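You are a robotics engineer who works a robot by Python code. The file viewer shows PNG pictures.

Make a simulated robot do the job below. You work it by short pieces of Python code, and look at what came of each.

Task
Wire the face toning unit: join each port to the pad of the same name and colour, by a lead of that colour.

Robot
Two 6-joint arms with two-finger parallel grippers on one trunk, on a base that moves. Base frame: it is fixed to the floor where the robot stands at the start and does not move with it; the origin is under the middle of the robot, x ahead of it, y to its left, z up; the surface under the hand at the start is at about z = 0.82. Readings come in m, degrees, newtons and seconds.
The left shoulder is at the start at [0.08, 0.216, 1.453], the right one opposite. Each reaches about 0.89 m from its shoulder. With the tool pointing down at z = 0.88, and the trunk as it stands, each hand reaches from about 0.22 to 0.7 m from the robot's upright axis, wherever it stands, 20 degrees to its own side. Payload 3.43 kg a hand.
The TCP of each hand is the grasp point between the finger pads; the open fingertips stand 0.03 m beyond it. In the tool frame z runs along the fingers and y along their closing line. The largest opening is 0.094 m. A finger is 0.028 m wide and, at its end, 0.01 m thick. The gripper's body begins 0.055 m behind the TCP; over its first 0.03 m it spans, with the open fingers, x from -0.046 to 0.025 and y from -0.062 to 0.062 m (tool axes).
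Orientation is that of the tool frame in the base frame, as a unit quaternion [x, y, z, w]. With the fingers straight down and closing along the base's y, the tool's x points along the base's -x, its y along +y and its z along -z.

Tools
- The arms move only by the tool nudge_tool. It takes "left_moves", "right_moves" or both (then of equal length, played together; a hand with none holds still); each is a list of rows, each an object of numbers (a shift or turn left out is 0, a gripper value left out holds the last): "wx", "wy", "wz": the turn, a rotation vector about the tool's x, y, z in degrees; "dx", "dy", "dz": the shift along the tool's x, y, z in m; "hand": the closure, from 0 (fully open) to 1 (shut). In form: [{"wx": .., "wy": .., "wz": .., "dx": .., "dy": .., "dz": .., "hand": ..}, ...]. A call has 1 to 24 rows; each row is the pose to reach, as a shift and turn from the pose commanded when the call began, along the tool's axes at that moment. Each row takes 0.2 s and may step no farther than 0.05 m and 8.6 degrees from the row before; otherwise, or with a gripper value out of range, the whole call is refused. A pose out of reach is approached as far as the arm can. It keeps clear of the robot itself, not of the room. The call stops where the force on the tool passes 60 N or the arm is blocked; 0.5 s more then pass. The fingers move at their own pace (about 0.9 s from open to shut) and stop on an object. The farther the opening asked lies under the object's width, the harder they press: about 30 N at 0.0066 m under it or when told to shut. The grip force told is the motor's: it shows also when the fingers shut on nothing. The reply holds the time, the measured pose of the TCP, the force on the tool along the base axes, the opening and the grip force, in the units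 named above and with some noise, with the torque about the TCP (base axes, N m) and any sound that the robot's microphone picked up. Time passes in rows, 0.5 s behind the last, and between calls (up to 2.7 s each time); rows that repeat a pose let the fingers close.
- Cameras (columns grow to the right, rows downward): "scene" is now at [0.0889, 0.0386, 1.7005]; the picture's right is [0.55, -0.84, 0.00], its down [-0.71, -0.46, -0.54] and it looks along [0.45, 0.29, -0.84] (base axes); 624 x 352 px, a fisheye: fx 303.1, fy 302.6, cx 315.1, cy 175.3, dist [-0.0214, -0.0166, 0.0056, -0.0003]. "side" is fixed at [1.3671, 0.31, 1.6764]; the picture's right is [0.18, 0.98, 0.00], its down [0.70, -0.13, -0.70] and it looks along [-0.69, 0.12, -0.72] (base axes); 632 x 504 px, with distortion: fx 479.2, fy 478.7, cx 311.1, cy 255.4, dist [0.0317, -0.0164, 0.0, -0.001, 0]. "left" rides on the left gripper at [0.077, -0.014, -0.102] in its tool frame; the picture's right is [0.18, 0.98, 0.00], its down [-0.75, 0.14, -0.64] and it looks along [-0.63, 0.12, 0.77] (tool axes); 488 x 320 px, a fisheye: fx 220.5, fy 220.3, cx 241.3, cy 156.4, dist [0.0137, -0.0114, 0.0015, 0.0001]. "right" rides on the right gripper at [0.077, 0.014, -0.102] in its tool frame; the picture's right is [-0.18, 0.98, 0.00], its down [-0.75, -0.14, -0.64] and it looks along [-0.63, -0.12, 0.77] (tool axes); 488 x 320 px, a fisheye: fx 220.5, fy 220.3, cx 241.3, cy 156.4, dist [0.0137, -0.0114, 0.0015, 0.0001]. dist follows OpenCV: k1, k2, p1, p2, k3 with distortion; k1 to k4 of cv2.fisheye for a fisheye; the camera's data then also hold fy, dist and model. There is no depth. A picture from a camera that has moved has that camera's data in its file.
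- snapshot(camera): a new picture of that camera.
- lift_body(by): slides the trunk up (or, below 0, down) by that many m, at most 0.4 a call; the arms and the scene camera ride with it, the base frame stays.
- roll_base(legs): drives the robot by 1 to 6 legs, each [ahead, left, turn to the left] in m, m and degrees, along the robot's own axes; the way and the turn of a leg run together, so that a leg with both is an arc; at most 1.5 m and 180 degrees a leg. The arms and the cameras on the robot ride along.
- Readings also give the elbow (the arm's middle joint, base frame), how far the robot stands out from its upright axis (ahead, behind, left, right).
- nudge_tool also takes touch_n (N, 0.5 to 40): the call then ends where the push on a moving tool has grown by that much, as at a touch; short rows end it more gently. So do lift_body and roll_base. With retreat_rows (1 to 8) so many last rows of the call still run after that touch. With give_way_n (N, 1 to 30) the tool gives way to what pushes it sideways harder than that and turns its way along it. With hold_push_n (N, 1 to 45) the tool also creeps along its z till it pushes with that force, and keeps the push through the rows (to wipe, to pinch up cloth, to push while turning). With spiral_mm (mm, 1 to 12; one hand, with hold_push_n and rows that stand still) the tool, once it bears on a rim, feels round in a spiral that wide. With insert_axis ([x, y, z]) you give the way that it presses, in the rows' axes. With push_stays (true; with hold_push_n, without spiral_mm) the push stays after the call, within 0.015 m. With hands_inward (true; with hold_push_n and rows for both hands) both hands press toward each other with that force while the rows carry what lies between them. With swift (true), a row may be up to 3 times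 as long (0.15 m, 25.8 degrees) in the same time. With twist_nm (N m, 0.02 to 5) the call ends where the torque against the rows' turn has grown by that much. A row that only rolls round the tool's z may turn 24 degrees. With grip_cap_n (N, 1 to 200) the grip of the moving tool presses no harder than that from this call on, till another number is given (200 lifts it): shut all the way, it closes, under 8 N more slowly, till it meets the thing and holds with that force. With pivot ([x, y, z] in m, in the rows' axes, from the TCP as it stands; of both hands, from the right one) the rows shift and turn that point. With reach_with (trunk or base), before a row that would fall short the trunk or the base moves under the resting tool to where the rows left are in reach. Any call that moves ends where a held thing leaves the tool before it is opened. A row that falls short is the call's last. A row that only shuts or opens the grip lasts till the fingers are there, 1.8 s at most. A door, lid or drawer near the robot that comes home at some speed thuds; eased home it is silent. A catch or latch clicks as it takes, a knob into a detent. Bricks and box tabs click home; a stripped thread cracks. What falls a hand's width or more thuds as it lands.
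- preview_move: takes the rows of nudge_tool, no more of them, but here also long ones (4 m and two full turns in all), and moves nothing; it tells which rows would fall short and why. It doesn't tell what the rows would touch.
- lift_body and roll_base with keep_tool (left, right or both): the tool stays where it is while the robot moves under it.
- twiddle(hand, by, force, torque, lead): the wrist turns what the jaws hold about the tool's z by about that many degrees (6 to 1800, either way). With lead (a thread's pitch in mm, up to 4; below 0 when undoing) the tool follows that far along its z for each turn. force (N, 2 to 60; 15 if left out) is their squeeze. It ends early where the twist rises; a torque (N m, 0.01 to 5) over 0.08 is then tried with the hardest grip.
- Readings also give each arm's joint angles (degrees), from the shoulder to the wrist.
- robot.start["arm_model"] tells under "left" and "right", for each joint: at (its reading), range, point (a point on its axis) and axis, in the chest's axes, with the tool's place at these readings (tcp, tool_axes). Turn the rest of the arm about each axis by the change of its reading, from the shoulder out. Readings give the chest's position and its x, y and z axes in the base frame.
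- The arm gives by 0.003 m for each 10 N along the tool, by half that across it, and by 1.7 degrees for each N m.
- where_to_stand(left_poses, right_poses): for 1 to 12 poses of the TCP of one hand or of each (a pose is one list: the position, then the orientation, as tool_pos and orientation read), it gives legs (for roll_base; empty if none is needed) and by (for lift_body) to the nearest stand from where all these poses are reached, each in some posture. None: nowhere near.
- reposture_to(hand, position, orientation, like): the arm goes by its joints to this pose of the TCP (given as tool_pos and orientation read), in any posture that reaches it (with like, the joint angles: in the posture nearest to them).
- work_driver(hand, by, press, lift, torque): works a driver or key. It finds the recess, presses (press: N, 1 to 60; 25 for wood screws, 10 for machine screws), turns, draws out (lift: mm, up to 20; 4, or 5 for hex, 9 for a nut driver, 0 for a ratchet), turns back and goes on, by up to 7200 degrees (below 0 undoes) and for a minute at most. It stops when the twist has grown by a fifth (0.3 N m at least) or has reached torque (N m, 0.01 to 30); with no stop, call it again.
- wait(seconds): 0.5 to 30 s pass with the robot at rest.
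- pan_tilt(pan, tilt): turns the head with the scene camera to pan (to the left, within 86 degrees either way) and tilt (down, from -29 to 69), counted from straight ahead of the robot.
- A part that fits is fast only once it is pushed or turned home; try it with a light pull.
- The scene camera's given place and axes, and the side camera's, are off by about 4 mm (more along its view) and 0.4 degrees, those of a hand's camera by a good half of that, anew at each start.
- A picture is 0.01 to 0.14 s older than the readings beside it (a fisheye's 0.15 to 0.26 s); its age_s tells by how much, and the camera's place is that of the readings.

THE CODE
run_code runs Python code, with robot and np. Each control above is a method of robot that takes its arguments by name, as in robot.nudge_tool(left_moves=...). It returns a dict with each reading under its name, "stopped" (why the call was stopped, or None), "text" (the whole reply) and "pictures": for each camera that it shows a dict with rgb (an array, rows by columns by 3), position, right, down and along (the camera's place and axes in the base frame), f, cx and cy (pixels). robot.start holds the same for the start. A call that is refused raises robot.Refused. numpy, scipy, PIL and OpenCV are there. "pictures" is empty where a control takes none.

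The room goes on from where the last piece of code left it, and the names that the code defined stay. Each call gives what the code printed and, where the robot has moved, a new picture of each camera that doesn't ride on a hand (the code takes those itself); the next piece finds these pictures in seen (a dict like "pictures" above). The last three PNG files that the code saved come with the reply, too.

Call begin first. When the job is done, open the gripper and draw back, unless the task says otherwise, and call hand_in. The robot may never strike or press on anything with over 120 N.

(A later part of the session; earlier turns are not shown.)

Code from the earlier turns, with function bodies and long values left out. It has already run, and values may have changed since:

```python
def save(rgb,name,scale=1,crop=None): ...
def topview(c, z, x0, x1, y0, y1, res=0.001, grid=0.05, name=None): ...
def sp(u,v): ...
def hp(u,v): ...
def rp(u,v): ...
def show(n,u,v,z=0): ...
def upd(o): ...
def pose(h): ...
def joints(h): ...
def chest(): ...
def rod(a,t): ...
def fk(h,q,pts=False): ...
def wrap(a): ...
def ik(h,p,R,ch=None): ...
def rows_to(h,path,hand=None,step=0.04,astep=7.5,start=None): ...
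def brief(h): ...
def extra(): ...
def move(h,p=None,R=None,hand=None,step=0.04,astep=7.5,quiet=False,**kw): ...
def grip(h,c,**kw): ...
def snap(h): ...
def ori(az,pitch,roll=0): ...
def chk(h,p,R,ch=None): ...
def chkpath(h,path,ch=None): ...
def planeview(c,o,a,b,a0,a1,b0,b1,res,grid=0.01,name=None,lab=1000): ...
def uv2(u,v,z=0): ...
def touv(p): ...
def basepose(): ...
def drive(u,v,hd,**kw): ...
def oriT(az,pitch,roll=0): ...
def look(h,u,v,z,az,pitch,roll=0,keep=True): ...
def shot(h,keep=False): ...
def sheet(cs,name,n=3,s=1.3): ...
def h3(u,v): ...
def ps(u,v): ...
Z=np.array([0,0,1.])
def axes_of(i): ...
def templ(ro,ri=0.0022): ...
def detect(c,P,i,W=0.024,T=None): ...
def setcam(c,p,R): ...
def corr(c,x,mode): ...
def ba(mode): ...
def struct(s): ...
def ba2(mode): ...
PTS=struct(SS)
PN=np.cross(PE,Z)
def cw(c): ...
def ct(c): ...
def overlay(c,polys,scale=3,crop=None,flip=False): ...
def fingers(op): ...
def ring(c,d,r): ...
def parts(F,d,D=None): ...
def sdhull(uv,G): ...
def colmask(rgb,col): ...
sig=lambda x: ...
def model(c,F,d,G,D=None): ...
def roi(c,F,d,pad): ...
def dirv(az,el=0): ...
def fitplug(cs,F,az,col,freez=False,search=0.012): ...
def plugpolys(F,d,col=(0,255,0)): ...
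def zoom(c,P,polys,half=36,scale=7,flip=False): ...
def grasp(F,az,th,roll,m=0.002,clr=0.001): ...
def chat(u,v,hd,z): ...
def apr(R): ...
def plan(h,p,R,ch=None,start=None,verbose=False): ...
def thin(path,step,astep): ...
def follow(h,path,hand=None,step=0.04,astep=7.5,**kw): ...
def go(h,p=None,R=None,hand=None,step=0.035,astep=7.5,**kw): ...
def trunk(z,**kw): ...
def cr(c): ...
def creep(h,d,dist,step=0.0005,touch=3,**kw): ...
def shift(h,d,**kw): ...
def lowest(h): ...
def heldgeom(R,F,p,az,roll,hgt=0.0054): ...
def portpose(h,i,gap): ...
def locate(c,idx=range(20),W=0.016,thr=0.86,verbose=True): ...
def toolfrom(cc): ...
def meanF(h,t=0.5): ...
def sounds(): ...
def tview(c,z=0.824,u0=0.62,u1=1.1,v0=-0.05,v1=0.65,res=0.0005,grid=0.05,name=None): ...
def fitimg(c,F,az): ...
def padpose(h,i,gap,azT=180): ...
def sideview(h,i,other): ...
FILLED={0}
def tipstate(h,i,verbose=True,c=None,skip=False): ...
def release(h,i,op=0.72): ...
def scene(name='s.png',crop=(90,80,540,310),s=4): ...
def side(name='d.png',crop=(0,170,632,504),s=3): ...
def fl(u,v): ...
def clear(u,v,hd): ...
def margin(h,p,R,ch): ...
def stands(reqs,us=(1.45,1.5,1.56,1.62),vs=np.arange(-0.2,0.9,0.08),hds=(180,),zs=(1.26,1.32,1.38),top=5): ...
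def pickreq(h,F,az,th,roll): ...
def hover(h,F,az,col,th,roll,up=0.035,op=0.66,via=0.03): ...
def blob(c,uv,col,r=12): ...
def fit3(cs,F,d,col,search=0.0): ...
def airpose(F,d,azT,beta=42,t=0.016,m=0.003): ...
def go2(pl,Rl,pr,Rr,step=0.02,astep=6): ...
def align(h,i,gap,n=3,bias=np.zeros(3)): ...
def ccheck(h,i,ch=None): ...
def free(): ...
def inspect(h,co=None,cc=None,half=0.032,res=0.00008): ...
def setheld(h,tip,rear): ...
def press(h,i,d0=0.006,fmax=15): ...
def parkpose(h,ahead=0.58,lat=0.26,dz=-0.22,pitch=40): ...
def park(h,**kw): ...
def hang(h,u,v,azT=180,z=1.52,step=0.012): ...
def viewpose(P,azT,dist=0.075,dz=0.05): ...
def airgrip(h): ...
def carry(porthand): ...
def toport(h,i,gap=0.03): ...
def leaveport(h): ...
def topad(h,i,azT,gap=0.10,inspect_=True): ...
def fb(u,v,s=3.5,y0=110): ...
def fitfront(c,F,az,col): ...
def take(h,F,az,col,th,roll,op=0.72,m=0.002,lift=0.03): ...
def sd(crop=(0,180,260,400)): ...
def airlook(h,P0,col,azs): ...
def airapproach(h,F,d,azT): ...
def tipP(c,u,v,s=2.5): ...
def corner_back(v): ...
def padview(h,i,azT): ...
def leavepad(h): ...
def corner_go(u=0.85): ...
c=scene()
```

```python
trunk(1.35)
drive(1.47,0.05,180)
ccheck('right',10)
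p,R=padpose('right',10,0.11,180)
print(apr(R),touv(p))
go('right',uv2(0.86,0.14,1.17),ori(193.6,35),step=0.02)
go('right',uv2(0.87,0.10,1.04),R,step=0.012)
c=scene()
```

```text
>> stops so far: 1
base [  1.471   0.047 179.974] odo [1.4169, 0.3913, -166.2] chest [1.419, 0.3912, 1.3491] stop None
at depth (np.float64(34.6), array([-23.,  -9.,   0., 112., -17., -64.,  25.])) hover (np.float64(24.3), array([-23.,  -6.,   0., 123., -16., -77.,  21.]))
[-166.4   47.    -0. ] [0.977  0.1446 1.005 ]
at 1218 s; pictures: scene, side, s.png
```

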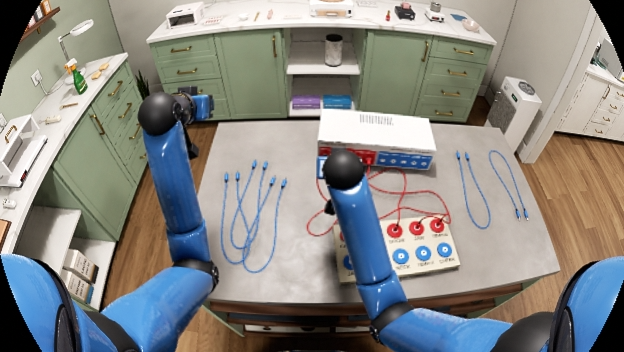

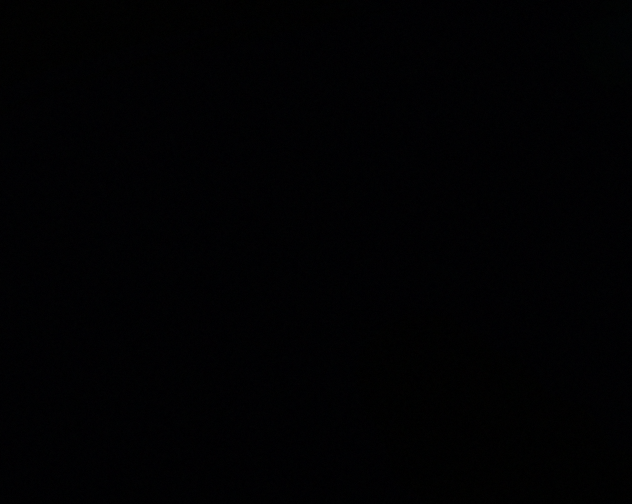

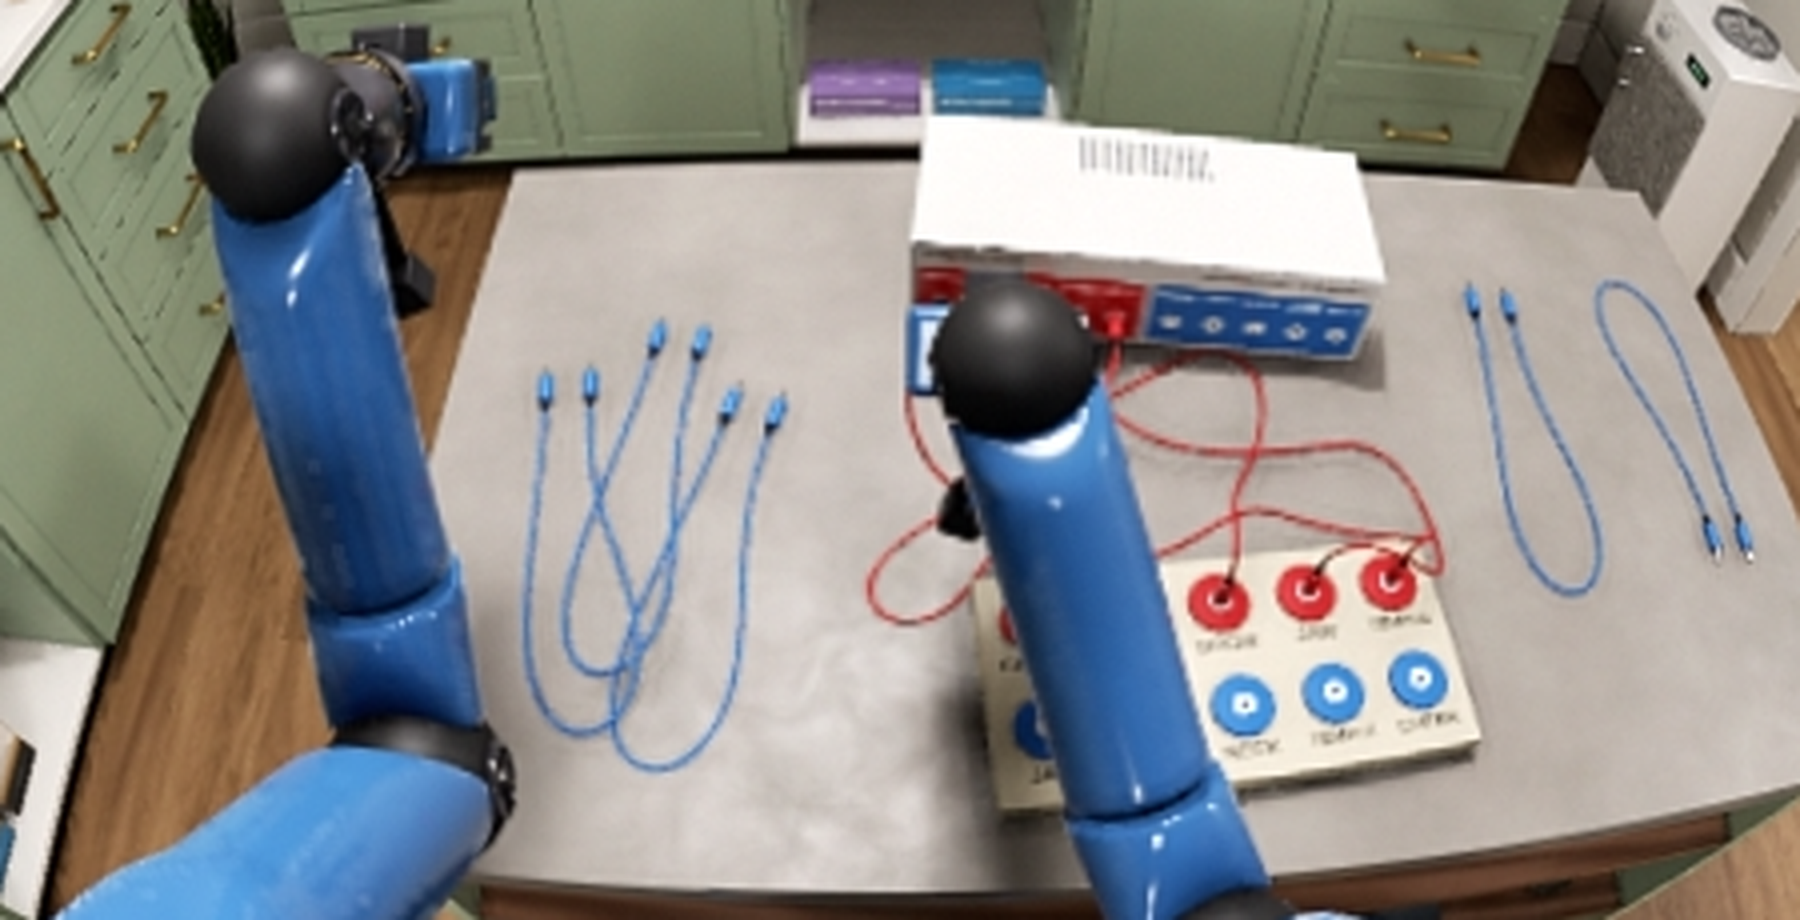

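```python
p,R=padpose('right',10,0.11,180)
go('right',p,R,step=0.012)
padview('right',10,180)
```

```text
(np.float64(24.1), array([-16.,  15.,   0., 108.,  31., -91., -38.]))
sockets [16] shift mm [0.2 1.  1.6] rms px 0.03
no sockets seen
gap 110.6 lateral [-1.7 -0.2  0. ] tilt 0.3
right view dist 0.195 off-normal 21
at 1225 s; pictures: scene, side, a.png, b.png
```

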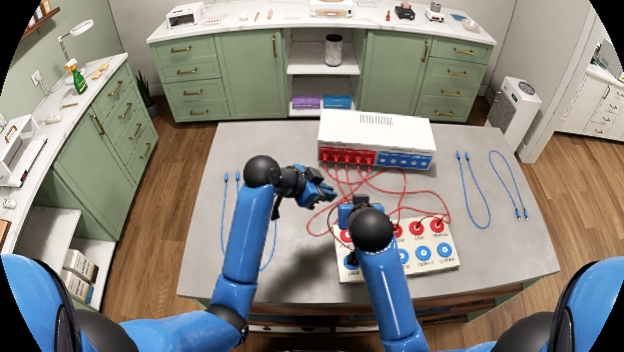

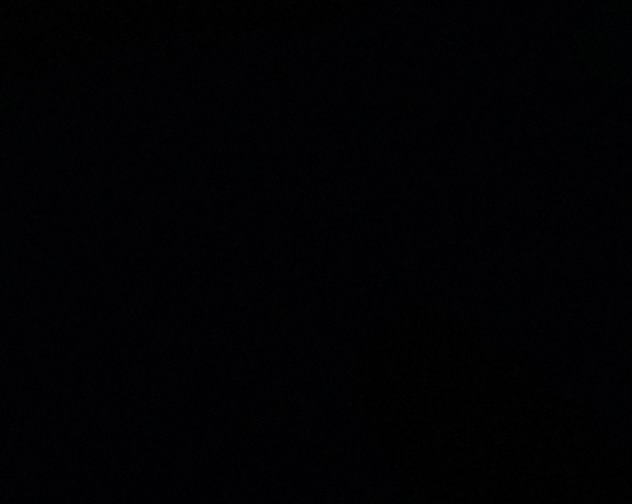

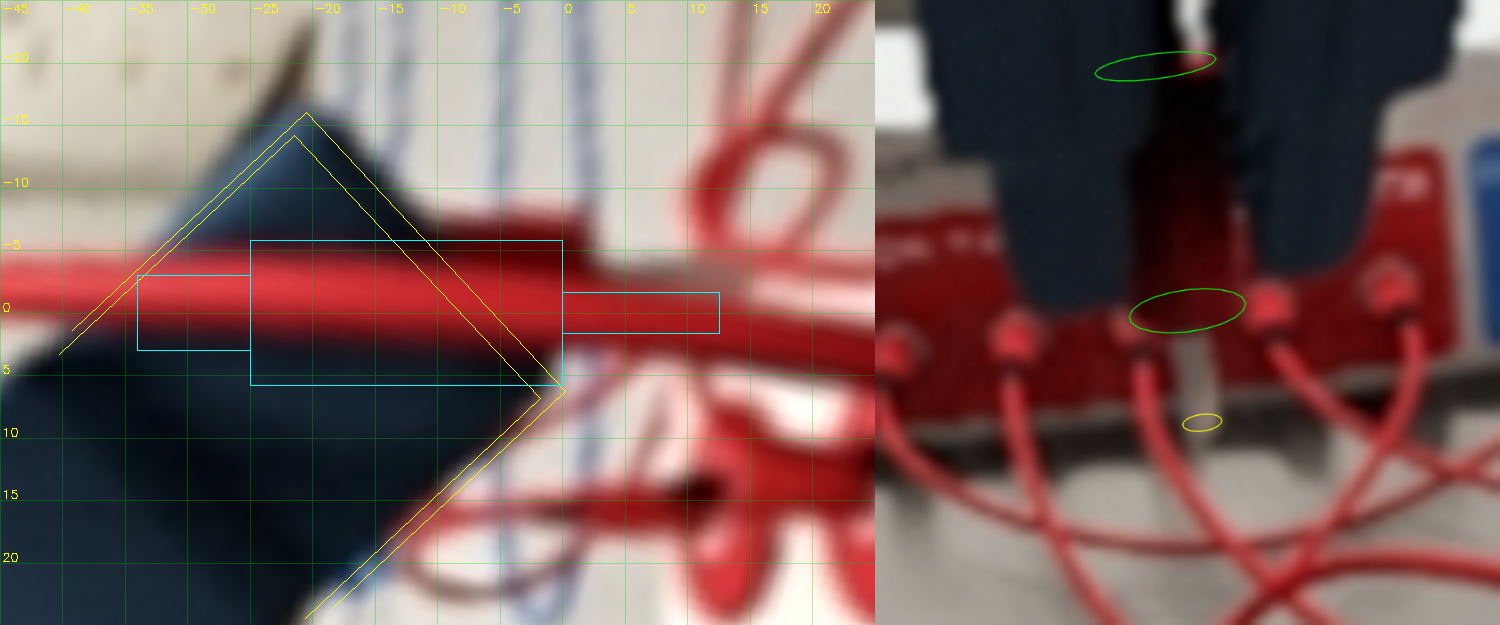

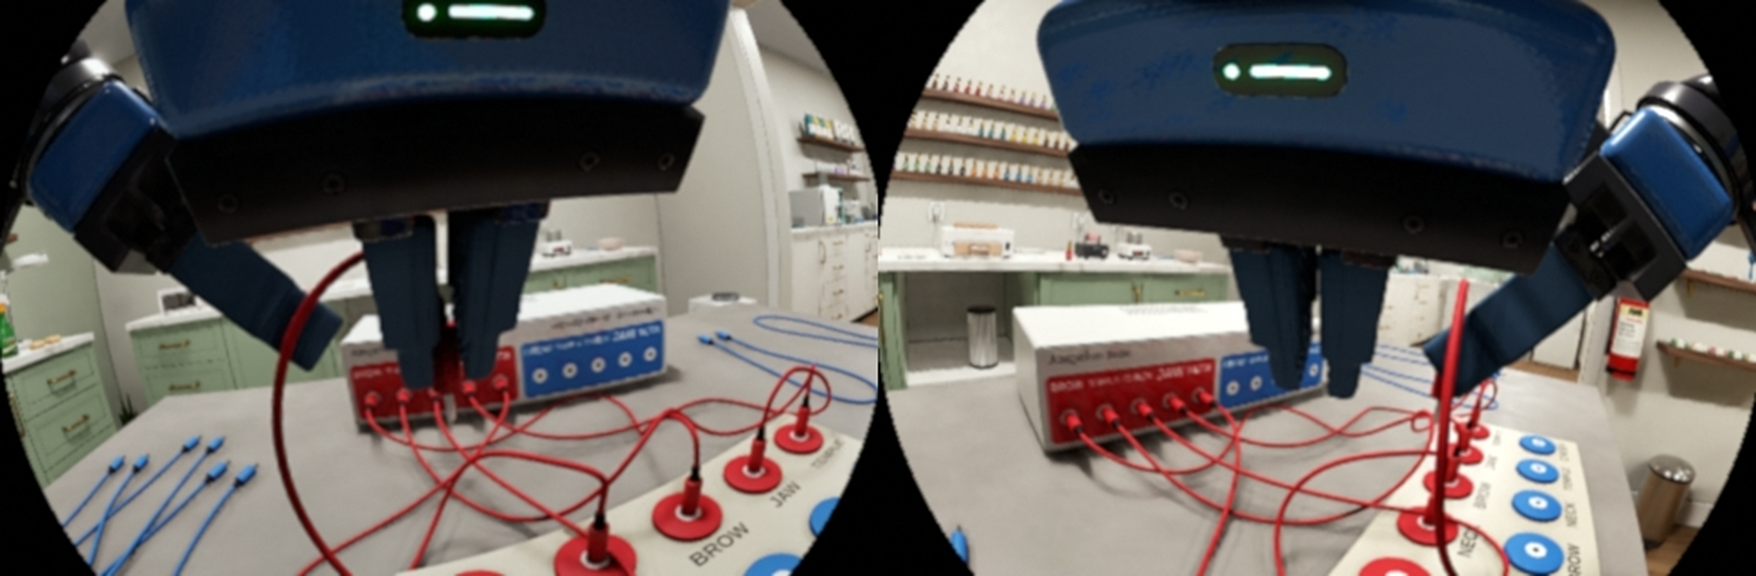

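```python
go('left',uv2(0.90,0.03,1.04),oriT(180-72+8,62))
co=shot('left'); save(co['rgb'][::-1,::-1],'a.png',3)
```

```text
at 1227 s; pictures: scene, side, a.png
```

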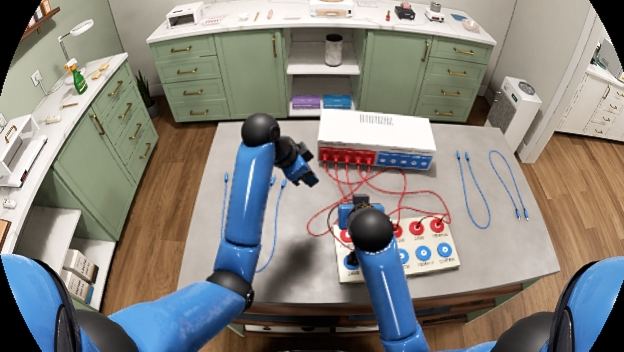

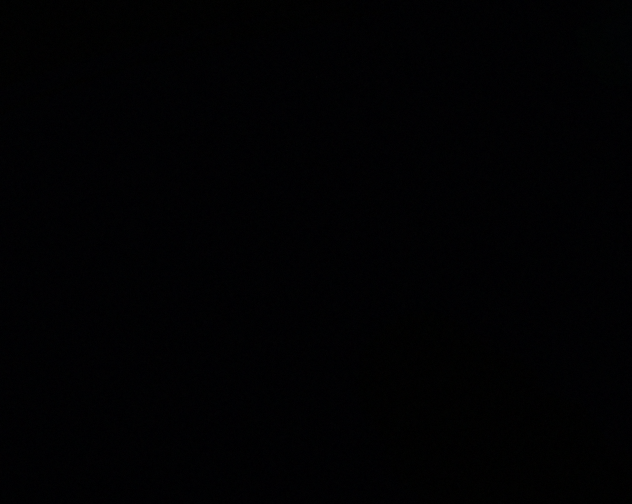

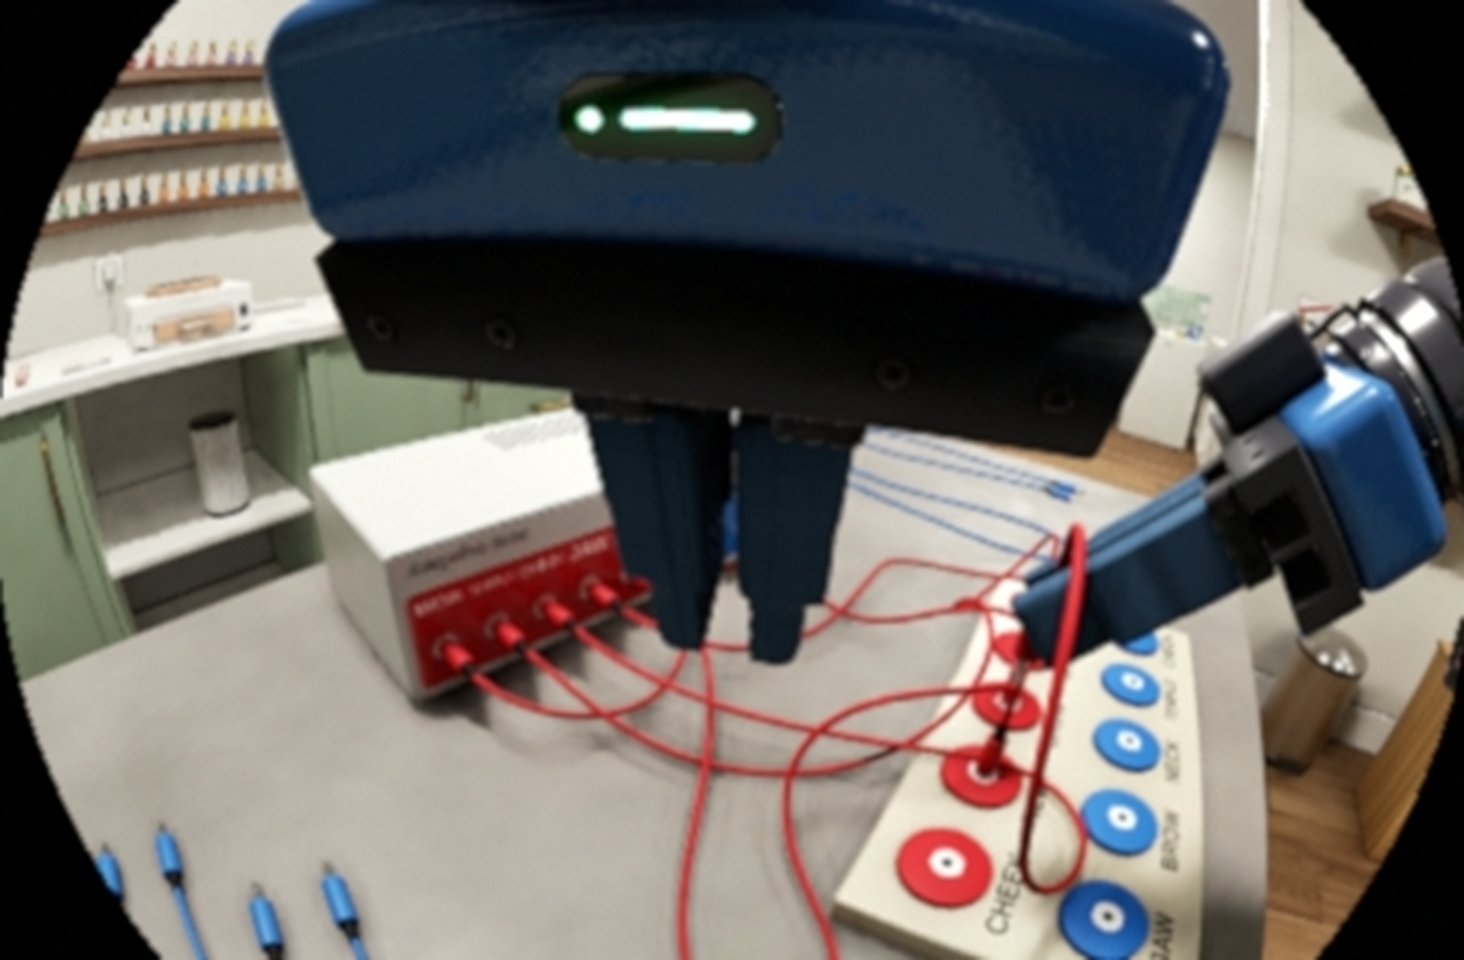

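```python
park('left',ahead=0.62,lat=0.34,dz=-0.14,pitch=35)
go('right',uv2(0.93,0.17,1.15),ori(193.6,35),step=0.015)
go('right',uv2(0.86,0.15,1.33),ori(193.6,12),step=0.015)
c=scene('a.png',s=3)
go('right',uv2(0.84,0.02,1.28),ori(193.6,18),step=0.015)
go('right',uv2(0.82,0.01,1.12),ori(193.6,35),step=0.012)
brief('right')
c=scene('b.png',s=3)
```

```text
right t 1244.5 pos [0.7938, 0.2031, 1.118] F [-0.6, -1.2, -0.3] open 0.0108 grip 29.7 q [-32.2, 29.8, 0.0, 101.3, -26.1, -81.5, 24.0] stop: None
at 1245 s; pictures: scene, side, a.png, b.png
```

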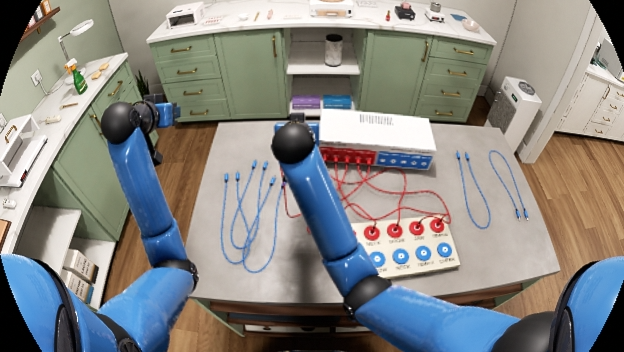

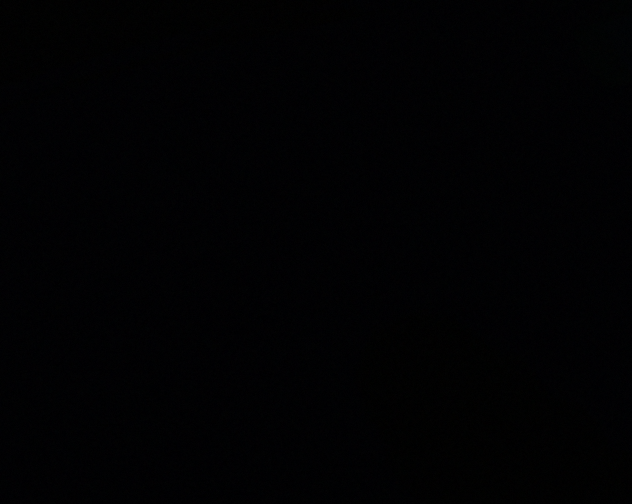

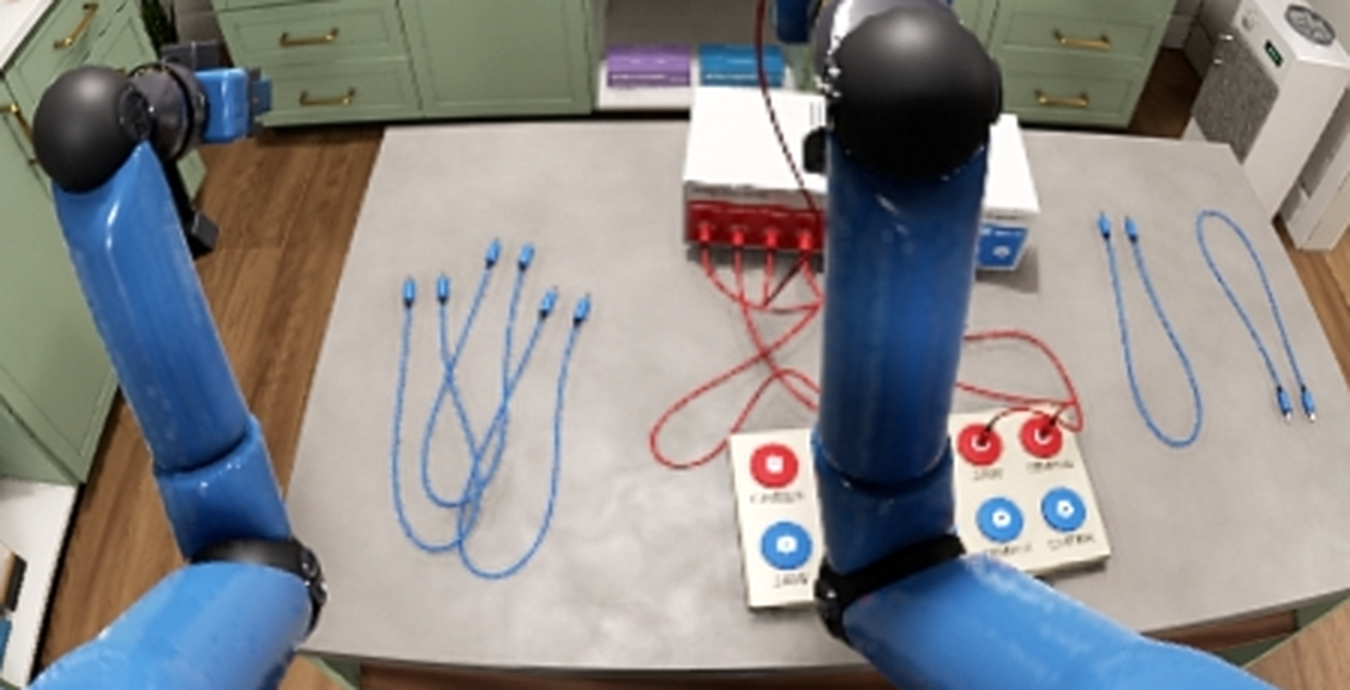

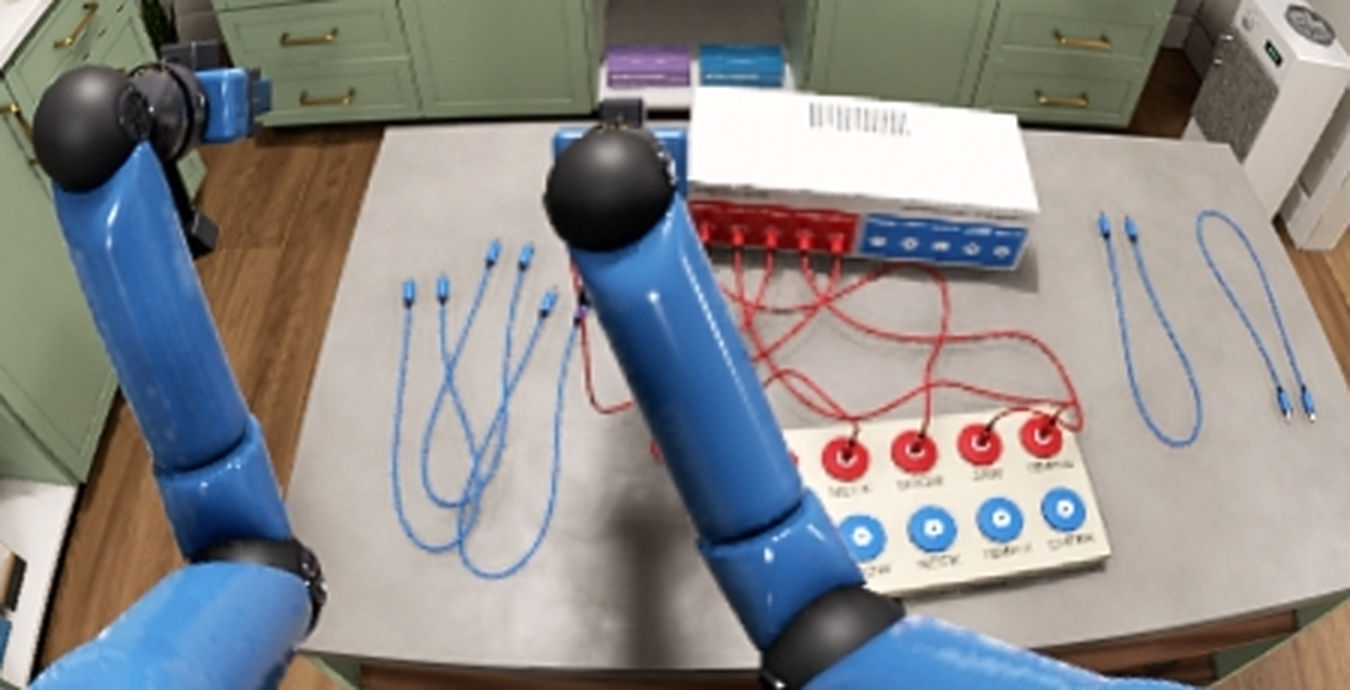

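```python
p,R=padpose('right',10,0.10,180)
go('right',uv2(0.88,0.10,1.07),ori(193.6,42),step=0.012)
go('right',p,R,step=0.012)
c=scene('c.png',s=3)
padview('right',10,180)
```

```text
(np.float64(25.7), array([-15.,  15.,   0., 107.,  31., -89., -40.]))
sockets [16] shift mm [0.7 0.7 0.9] rms px 0.02
no sockets seen
gap 99.5 lateral [-0.9  0.6  0. ] tilt 0.1
right view dist 0.195 off-normal 22
at 1255 s; pictures: scene, side, c.png, a.png, b.png
```

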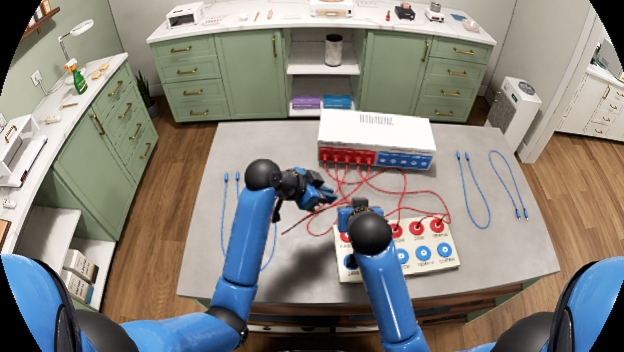

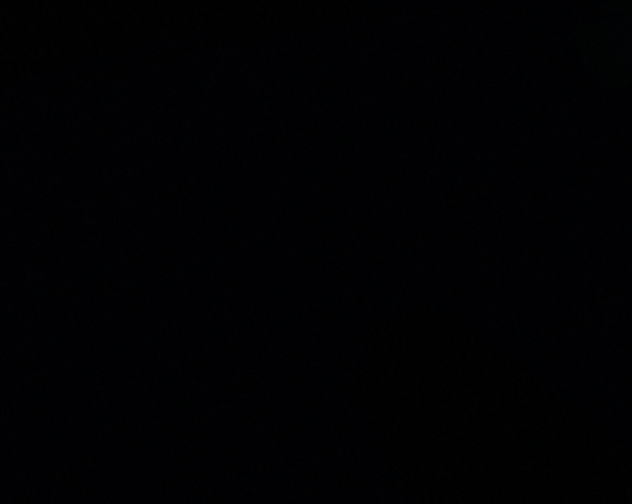

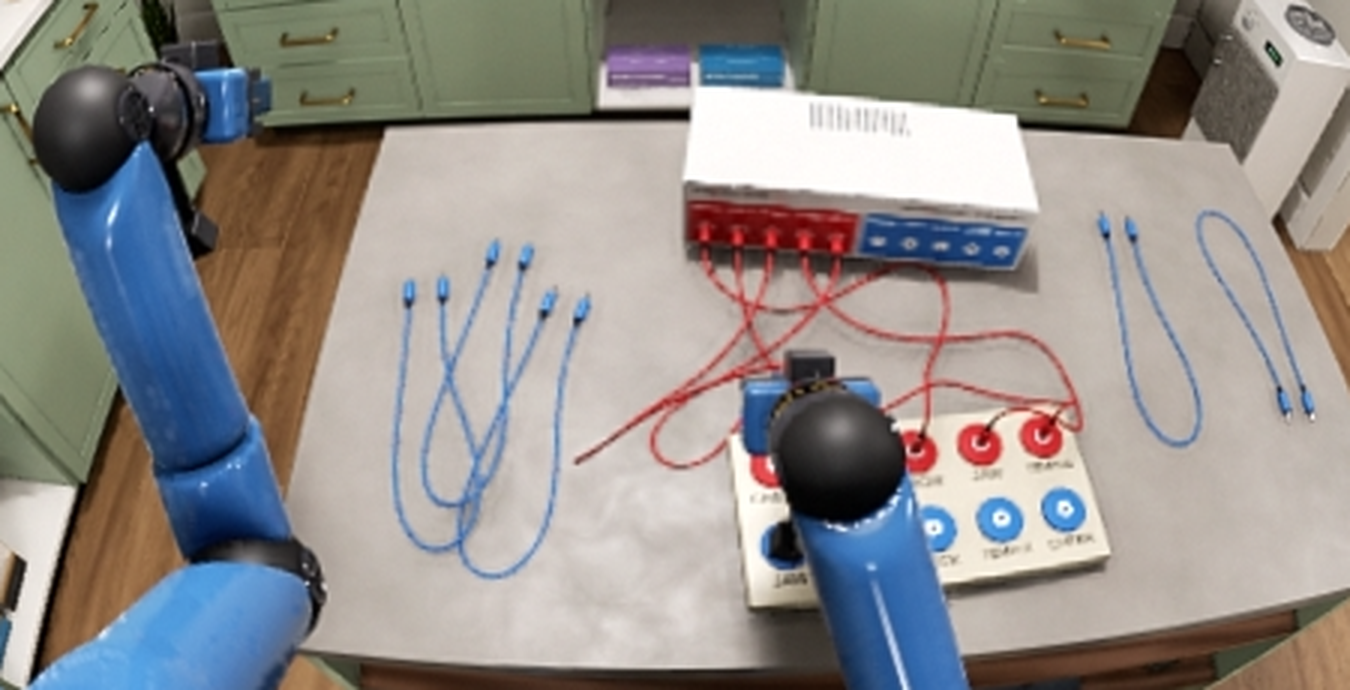

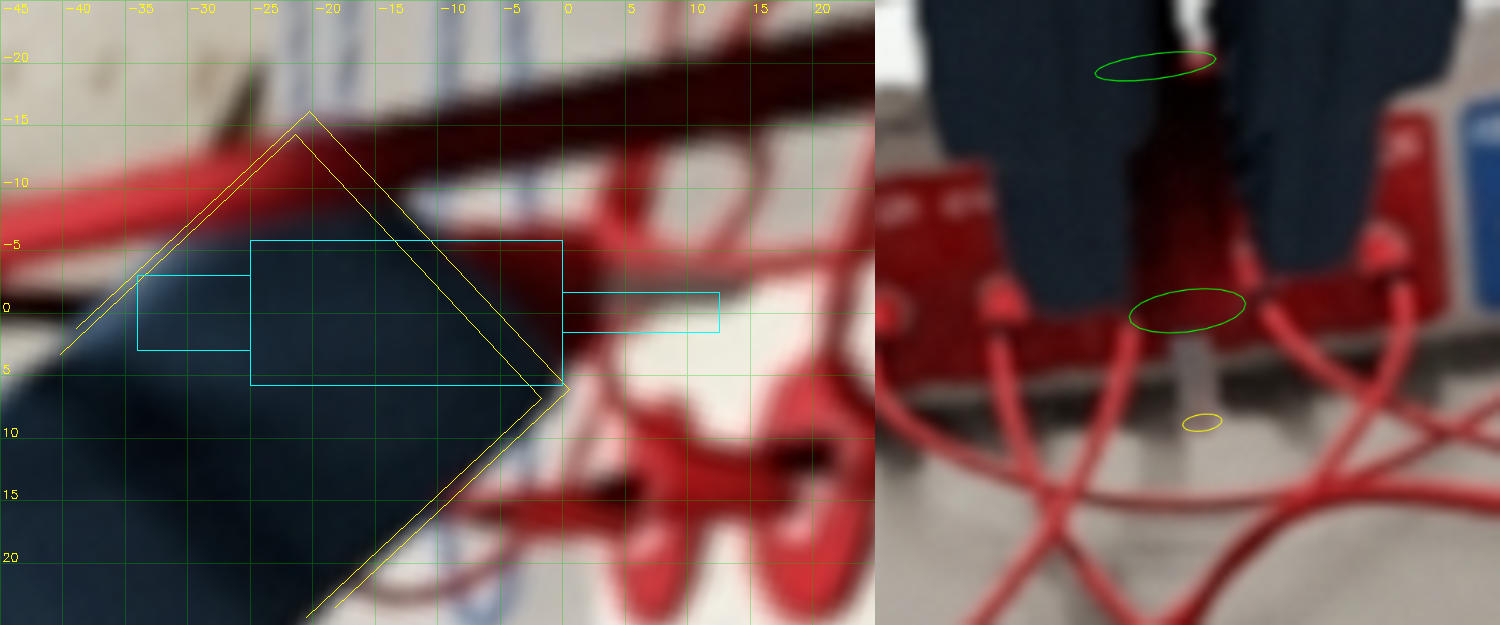

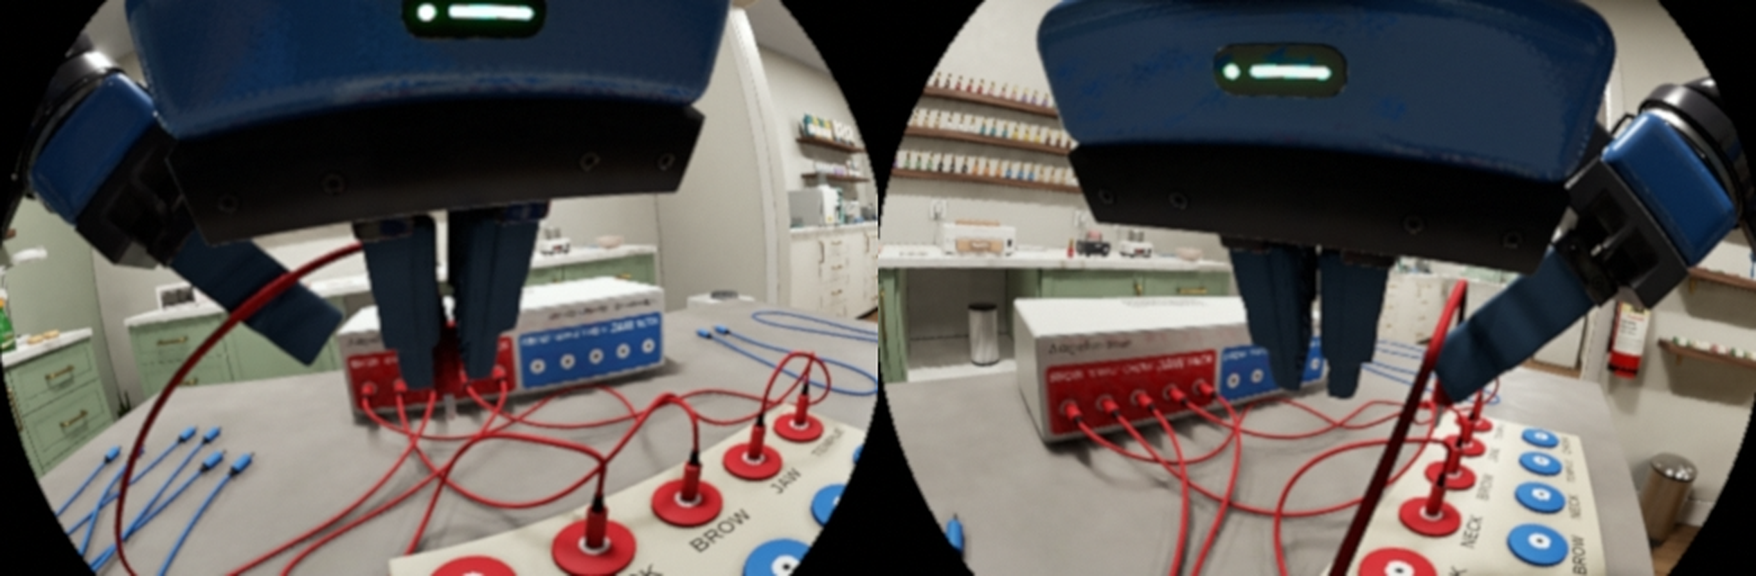

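```python
setheld('right',(13.8,-1.7),(-35,-0.3))
go('left',pose('left')[0]+uv2(0,-0.02,0.0))
p,R=padpose('right',10,0.05,180); go('right',p,R,step=0.012)
p,R=padpose('right',10,0.012,180); go('right',p,R,step=0.008)
align('right',10,0.005,3)
go('left',uv2(0.875,0.075,0.975),oriT(180-72+4,58),step=0.015)
im,cc,co=sideview('right',10,'left'); save(im,'a.png'); save(np.hstack([cc['rgb'][::-1,::-1],co['rgb'][::-1,::-1]]),'b.png',1.8)
```

```text
(array([0.0106, 0.    , 0.0397]), array([0.6607, 0.    , 0.7506])) turn -1.6
sockets [10, 16, 17] shift mm [-0.3 -0.2 -0.5] rms px 0.07
gap 10.2 lateral [-0.9  0.1  0. ] tilt 0.2
sockets [10, 16, 17] shift mm [-0.5  0.4 -0.6] rms px 0.07
gap 5.6 lateral [-0.1  0.3  0. ] tilt 0.3
sockets [10, 16] shift mm [-0.6 -0.3 -2. ] rms px 0.02
gap 4.6 lateral [ 0.4 -0.6  0. ] tilt 0.2
sockets [10, 16, 17] shift mm [-0.7  0.9 -0.4] rms px 0.07
gap 5.2 lateral [-0.1  0.5  0. ] tilt 0.3
sockets [10, 15] shift mm [ 1.2  1.9 -0.2] rms px 0.12
at 1265 s; pictures: scene, side, a.png, b.png
```

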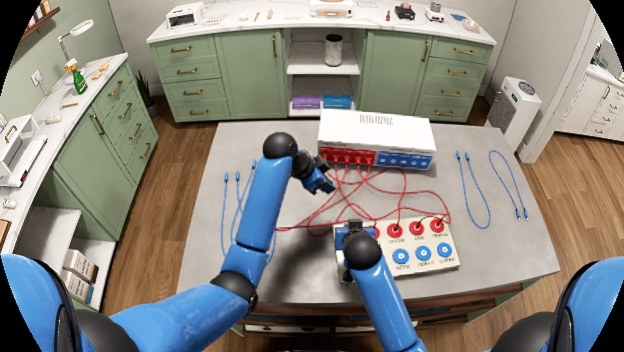

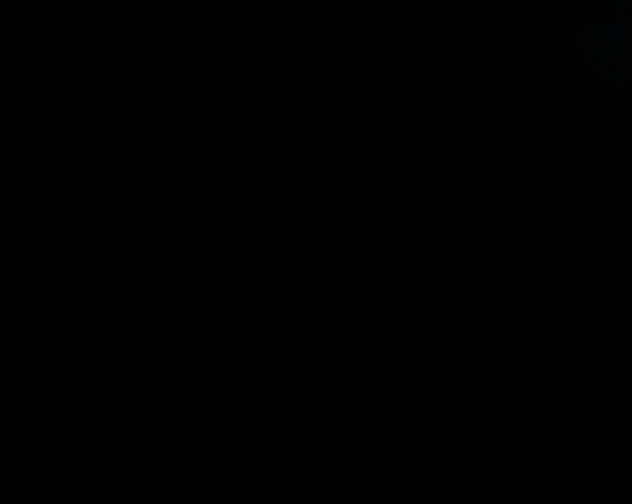

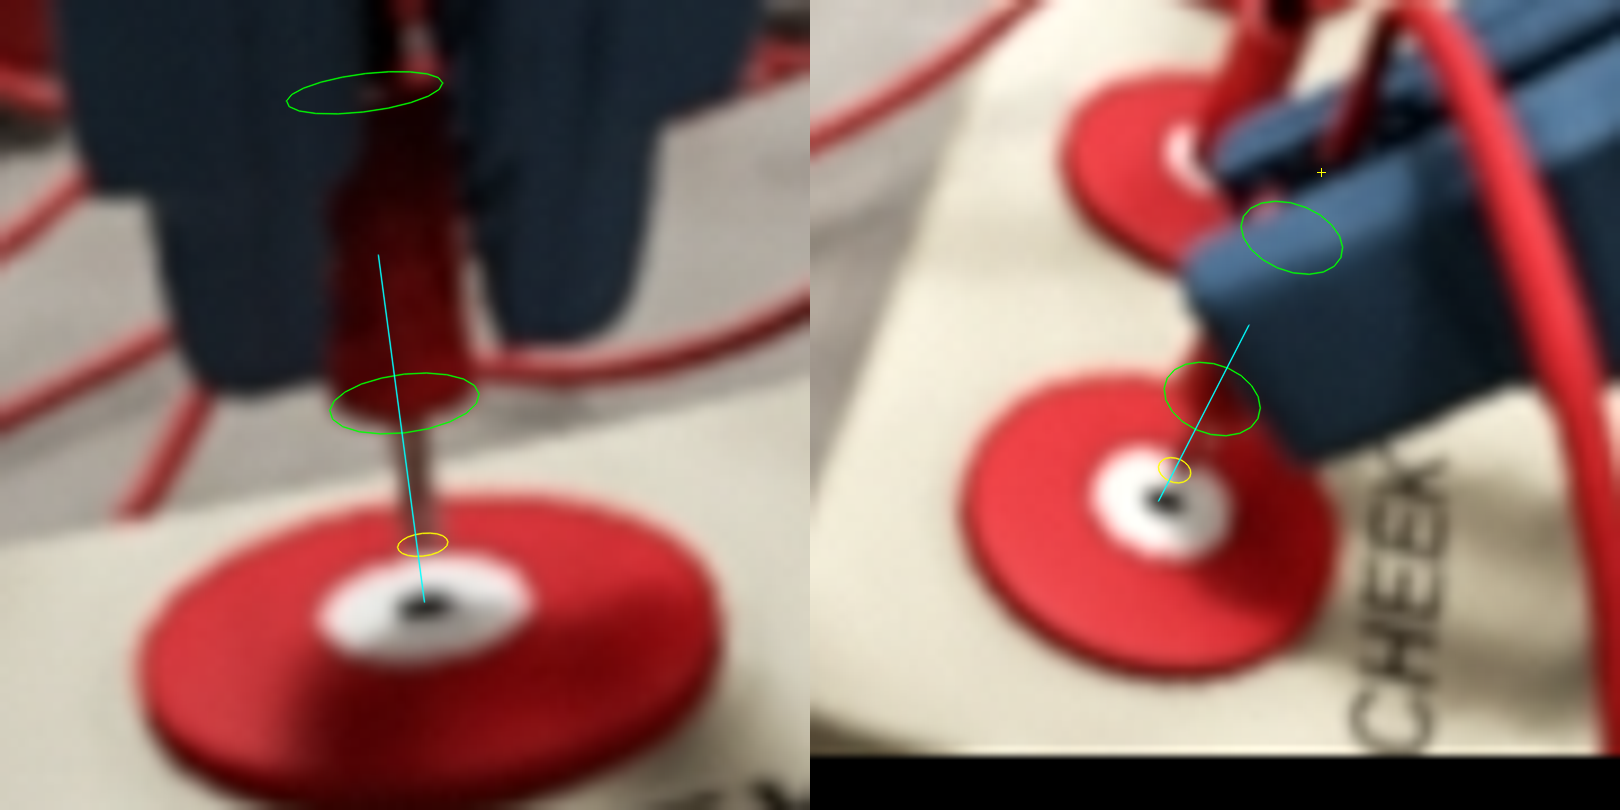

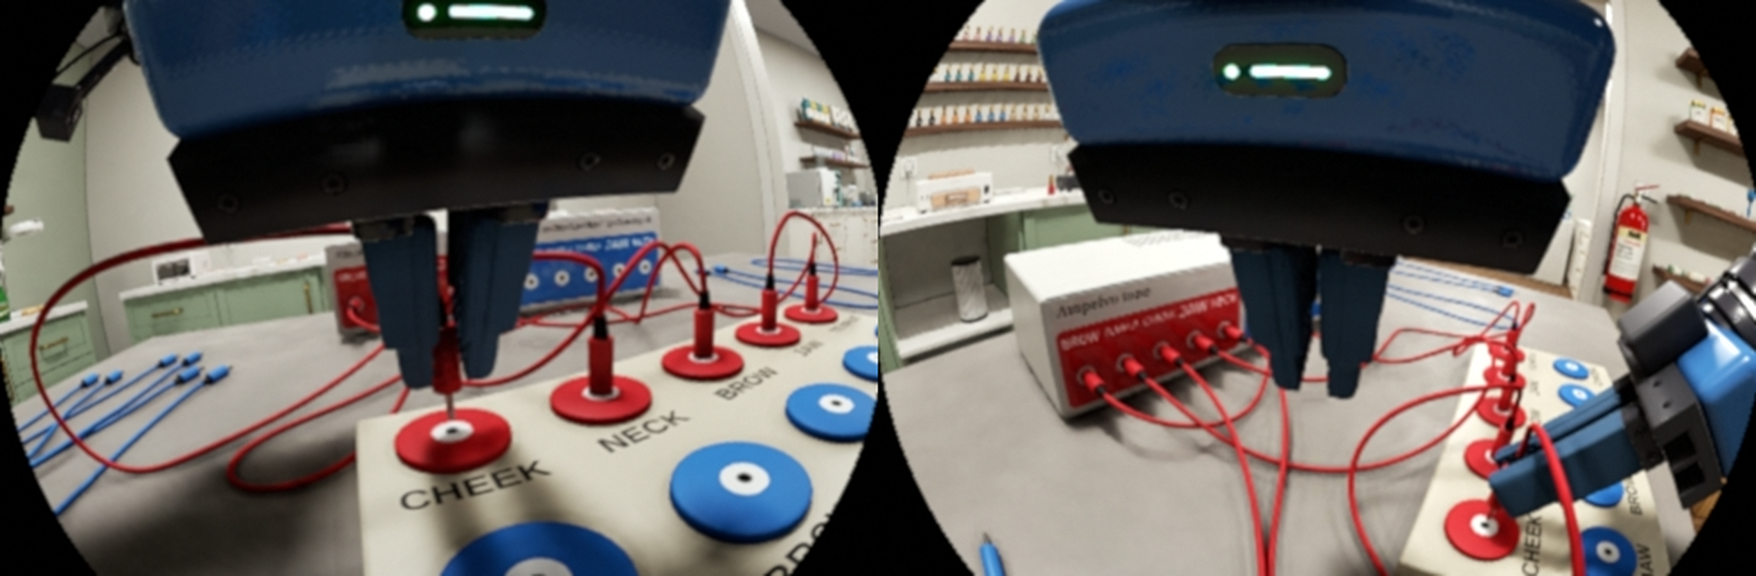

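```python
ok=press('right',10)
im,cc,co=sideview('right',10,'left'); save(im,'a.png')
```

```text
enter gap -3.6 Fn 2.8 side [ 0.5 -3.   0. ]  []
  push gap -8.7 Fn 7.5 side [ 1.2 -1.4  0. ]  []
  push gap -13.6 Fn 14.3 side [ 1.4 -0.8  0. ]  ['heard: snap']
  ease gap -13.6 Fn 6.8 side [ 0.  -2.5  0. ]  []
  ease gap -13.6 Fn 3.1 side [ 0.2 -2.4  0. ]  []
  ease gap -13.4 Fn -1.0 side [ 0.2 -3.2  0. ]  []
  ease gap -13.6 Fn -2.7 side [ 0.1 -3.4  0. ]  []
HOLDS
sockets [15, 16, 17] shift mm [-0.7  1.3 -0.1] rms px 0.02
gap -13.5 lateral [-0.   0.1  0. ] tilt 0.4
sockets [15] shift mm [0.7 0.4 0.6] rms px 0.02
at 1289 s; pictures: scene, side, a.png
```

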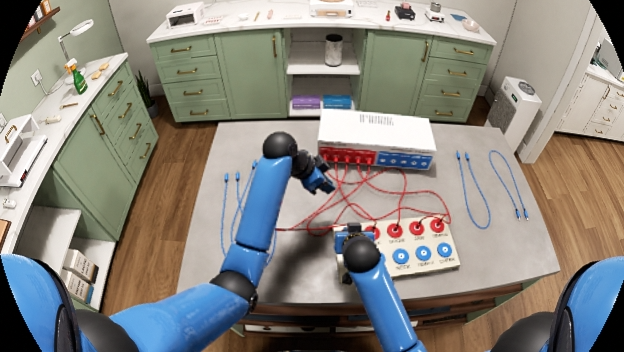

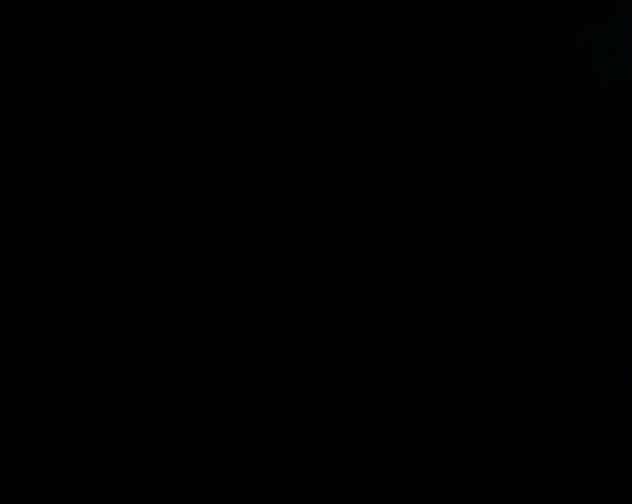

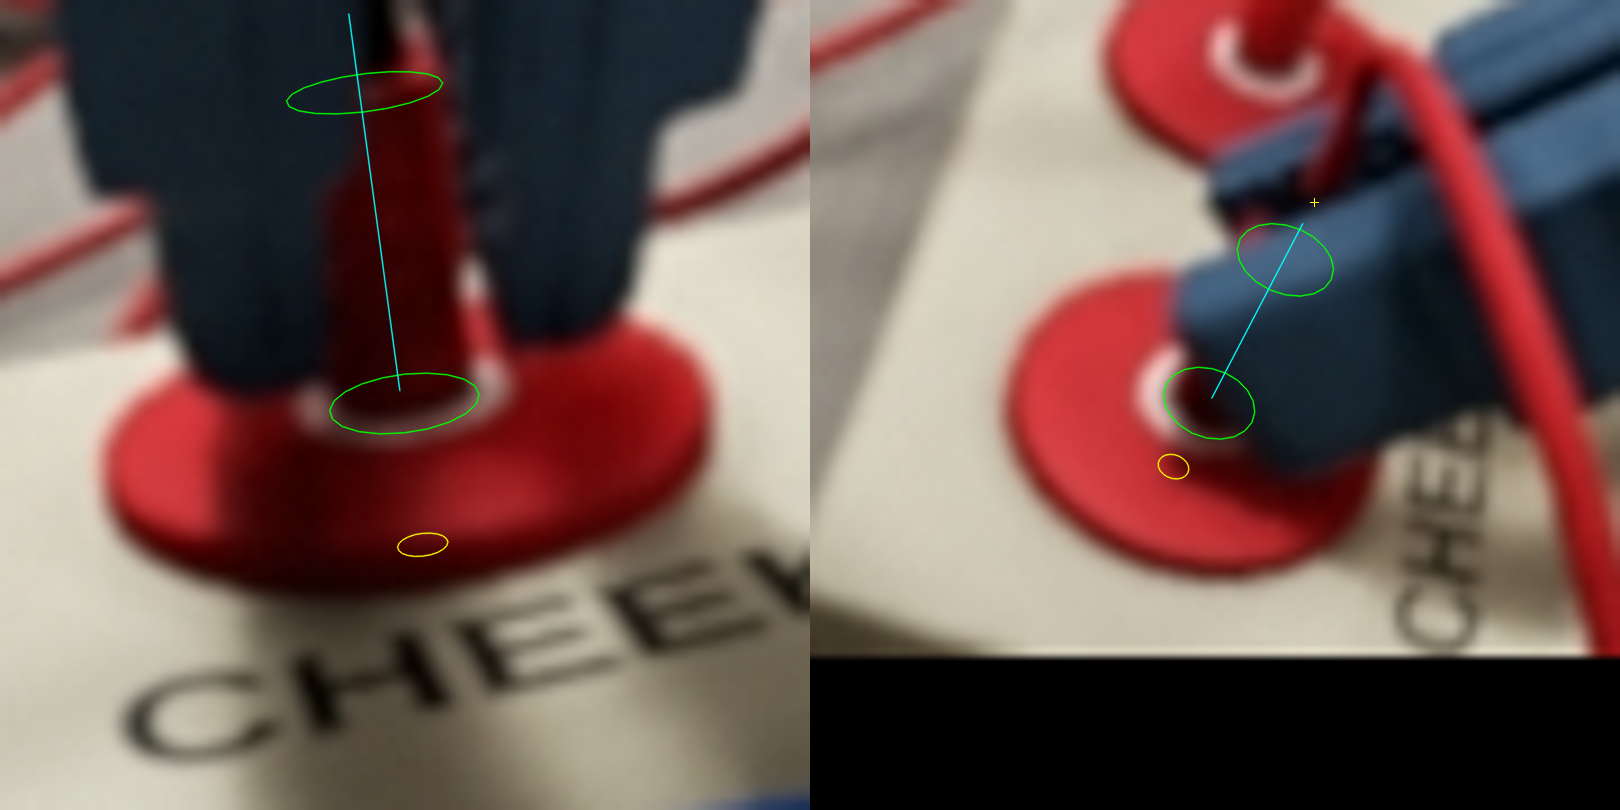

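```python
def release(h,i,op=0.72):
    upd(robot.nudge_tool(**{h+'_moves':[{'hand':op},{'hand':op}]})); s=sounds()
    FILLED.add(i); p,R=pose(h)
    if i<10: shift(h,Z*0.045+PN*0.012,step=0.012)
    else:
        b=-R[:,2].copy(); b[2]=0; b/=np.linalg.norm(b); shift(h,b*0.038+Z*0.022,step=0.012)
    s+=sounds(); print('released',i,s)
    c=locate(shot(h),[k for k in range(20) if k not in FILLED],verbose=False); n=PN if i<10 else Z
    return zoom(c,PTS[i]+n*0.012,plugpolys(PTS[i],-n),45,8,True)
go('left',pose('left')[0]+Z*0.10)
save(release('right',10),'a.png')
leavepad('right')
go('right',pose('right')[0]+Z*0.08,ori(193.6,40))
trunk(1.42)
park('right',ahead=0.6,lat=0.36,dz=-0.2,pitch=35); park('left',ahead=0.6,lat=0.36,dz=-0.2,pitch=35)
c=scene()
```

```text
released 10 []
at 1302 s; pictures: scene, side, a.png, s.png
```

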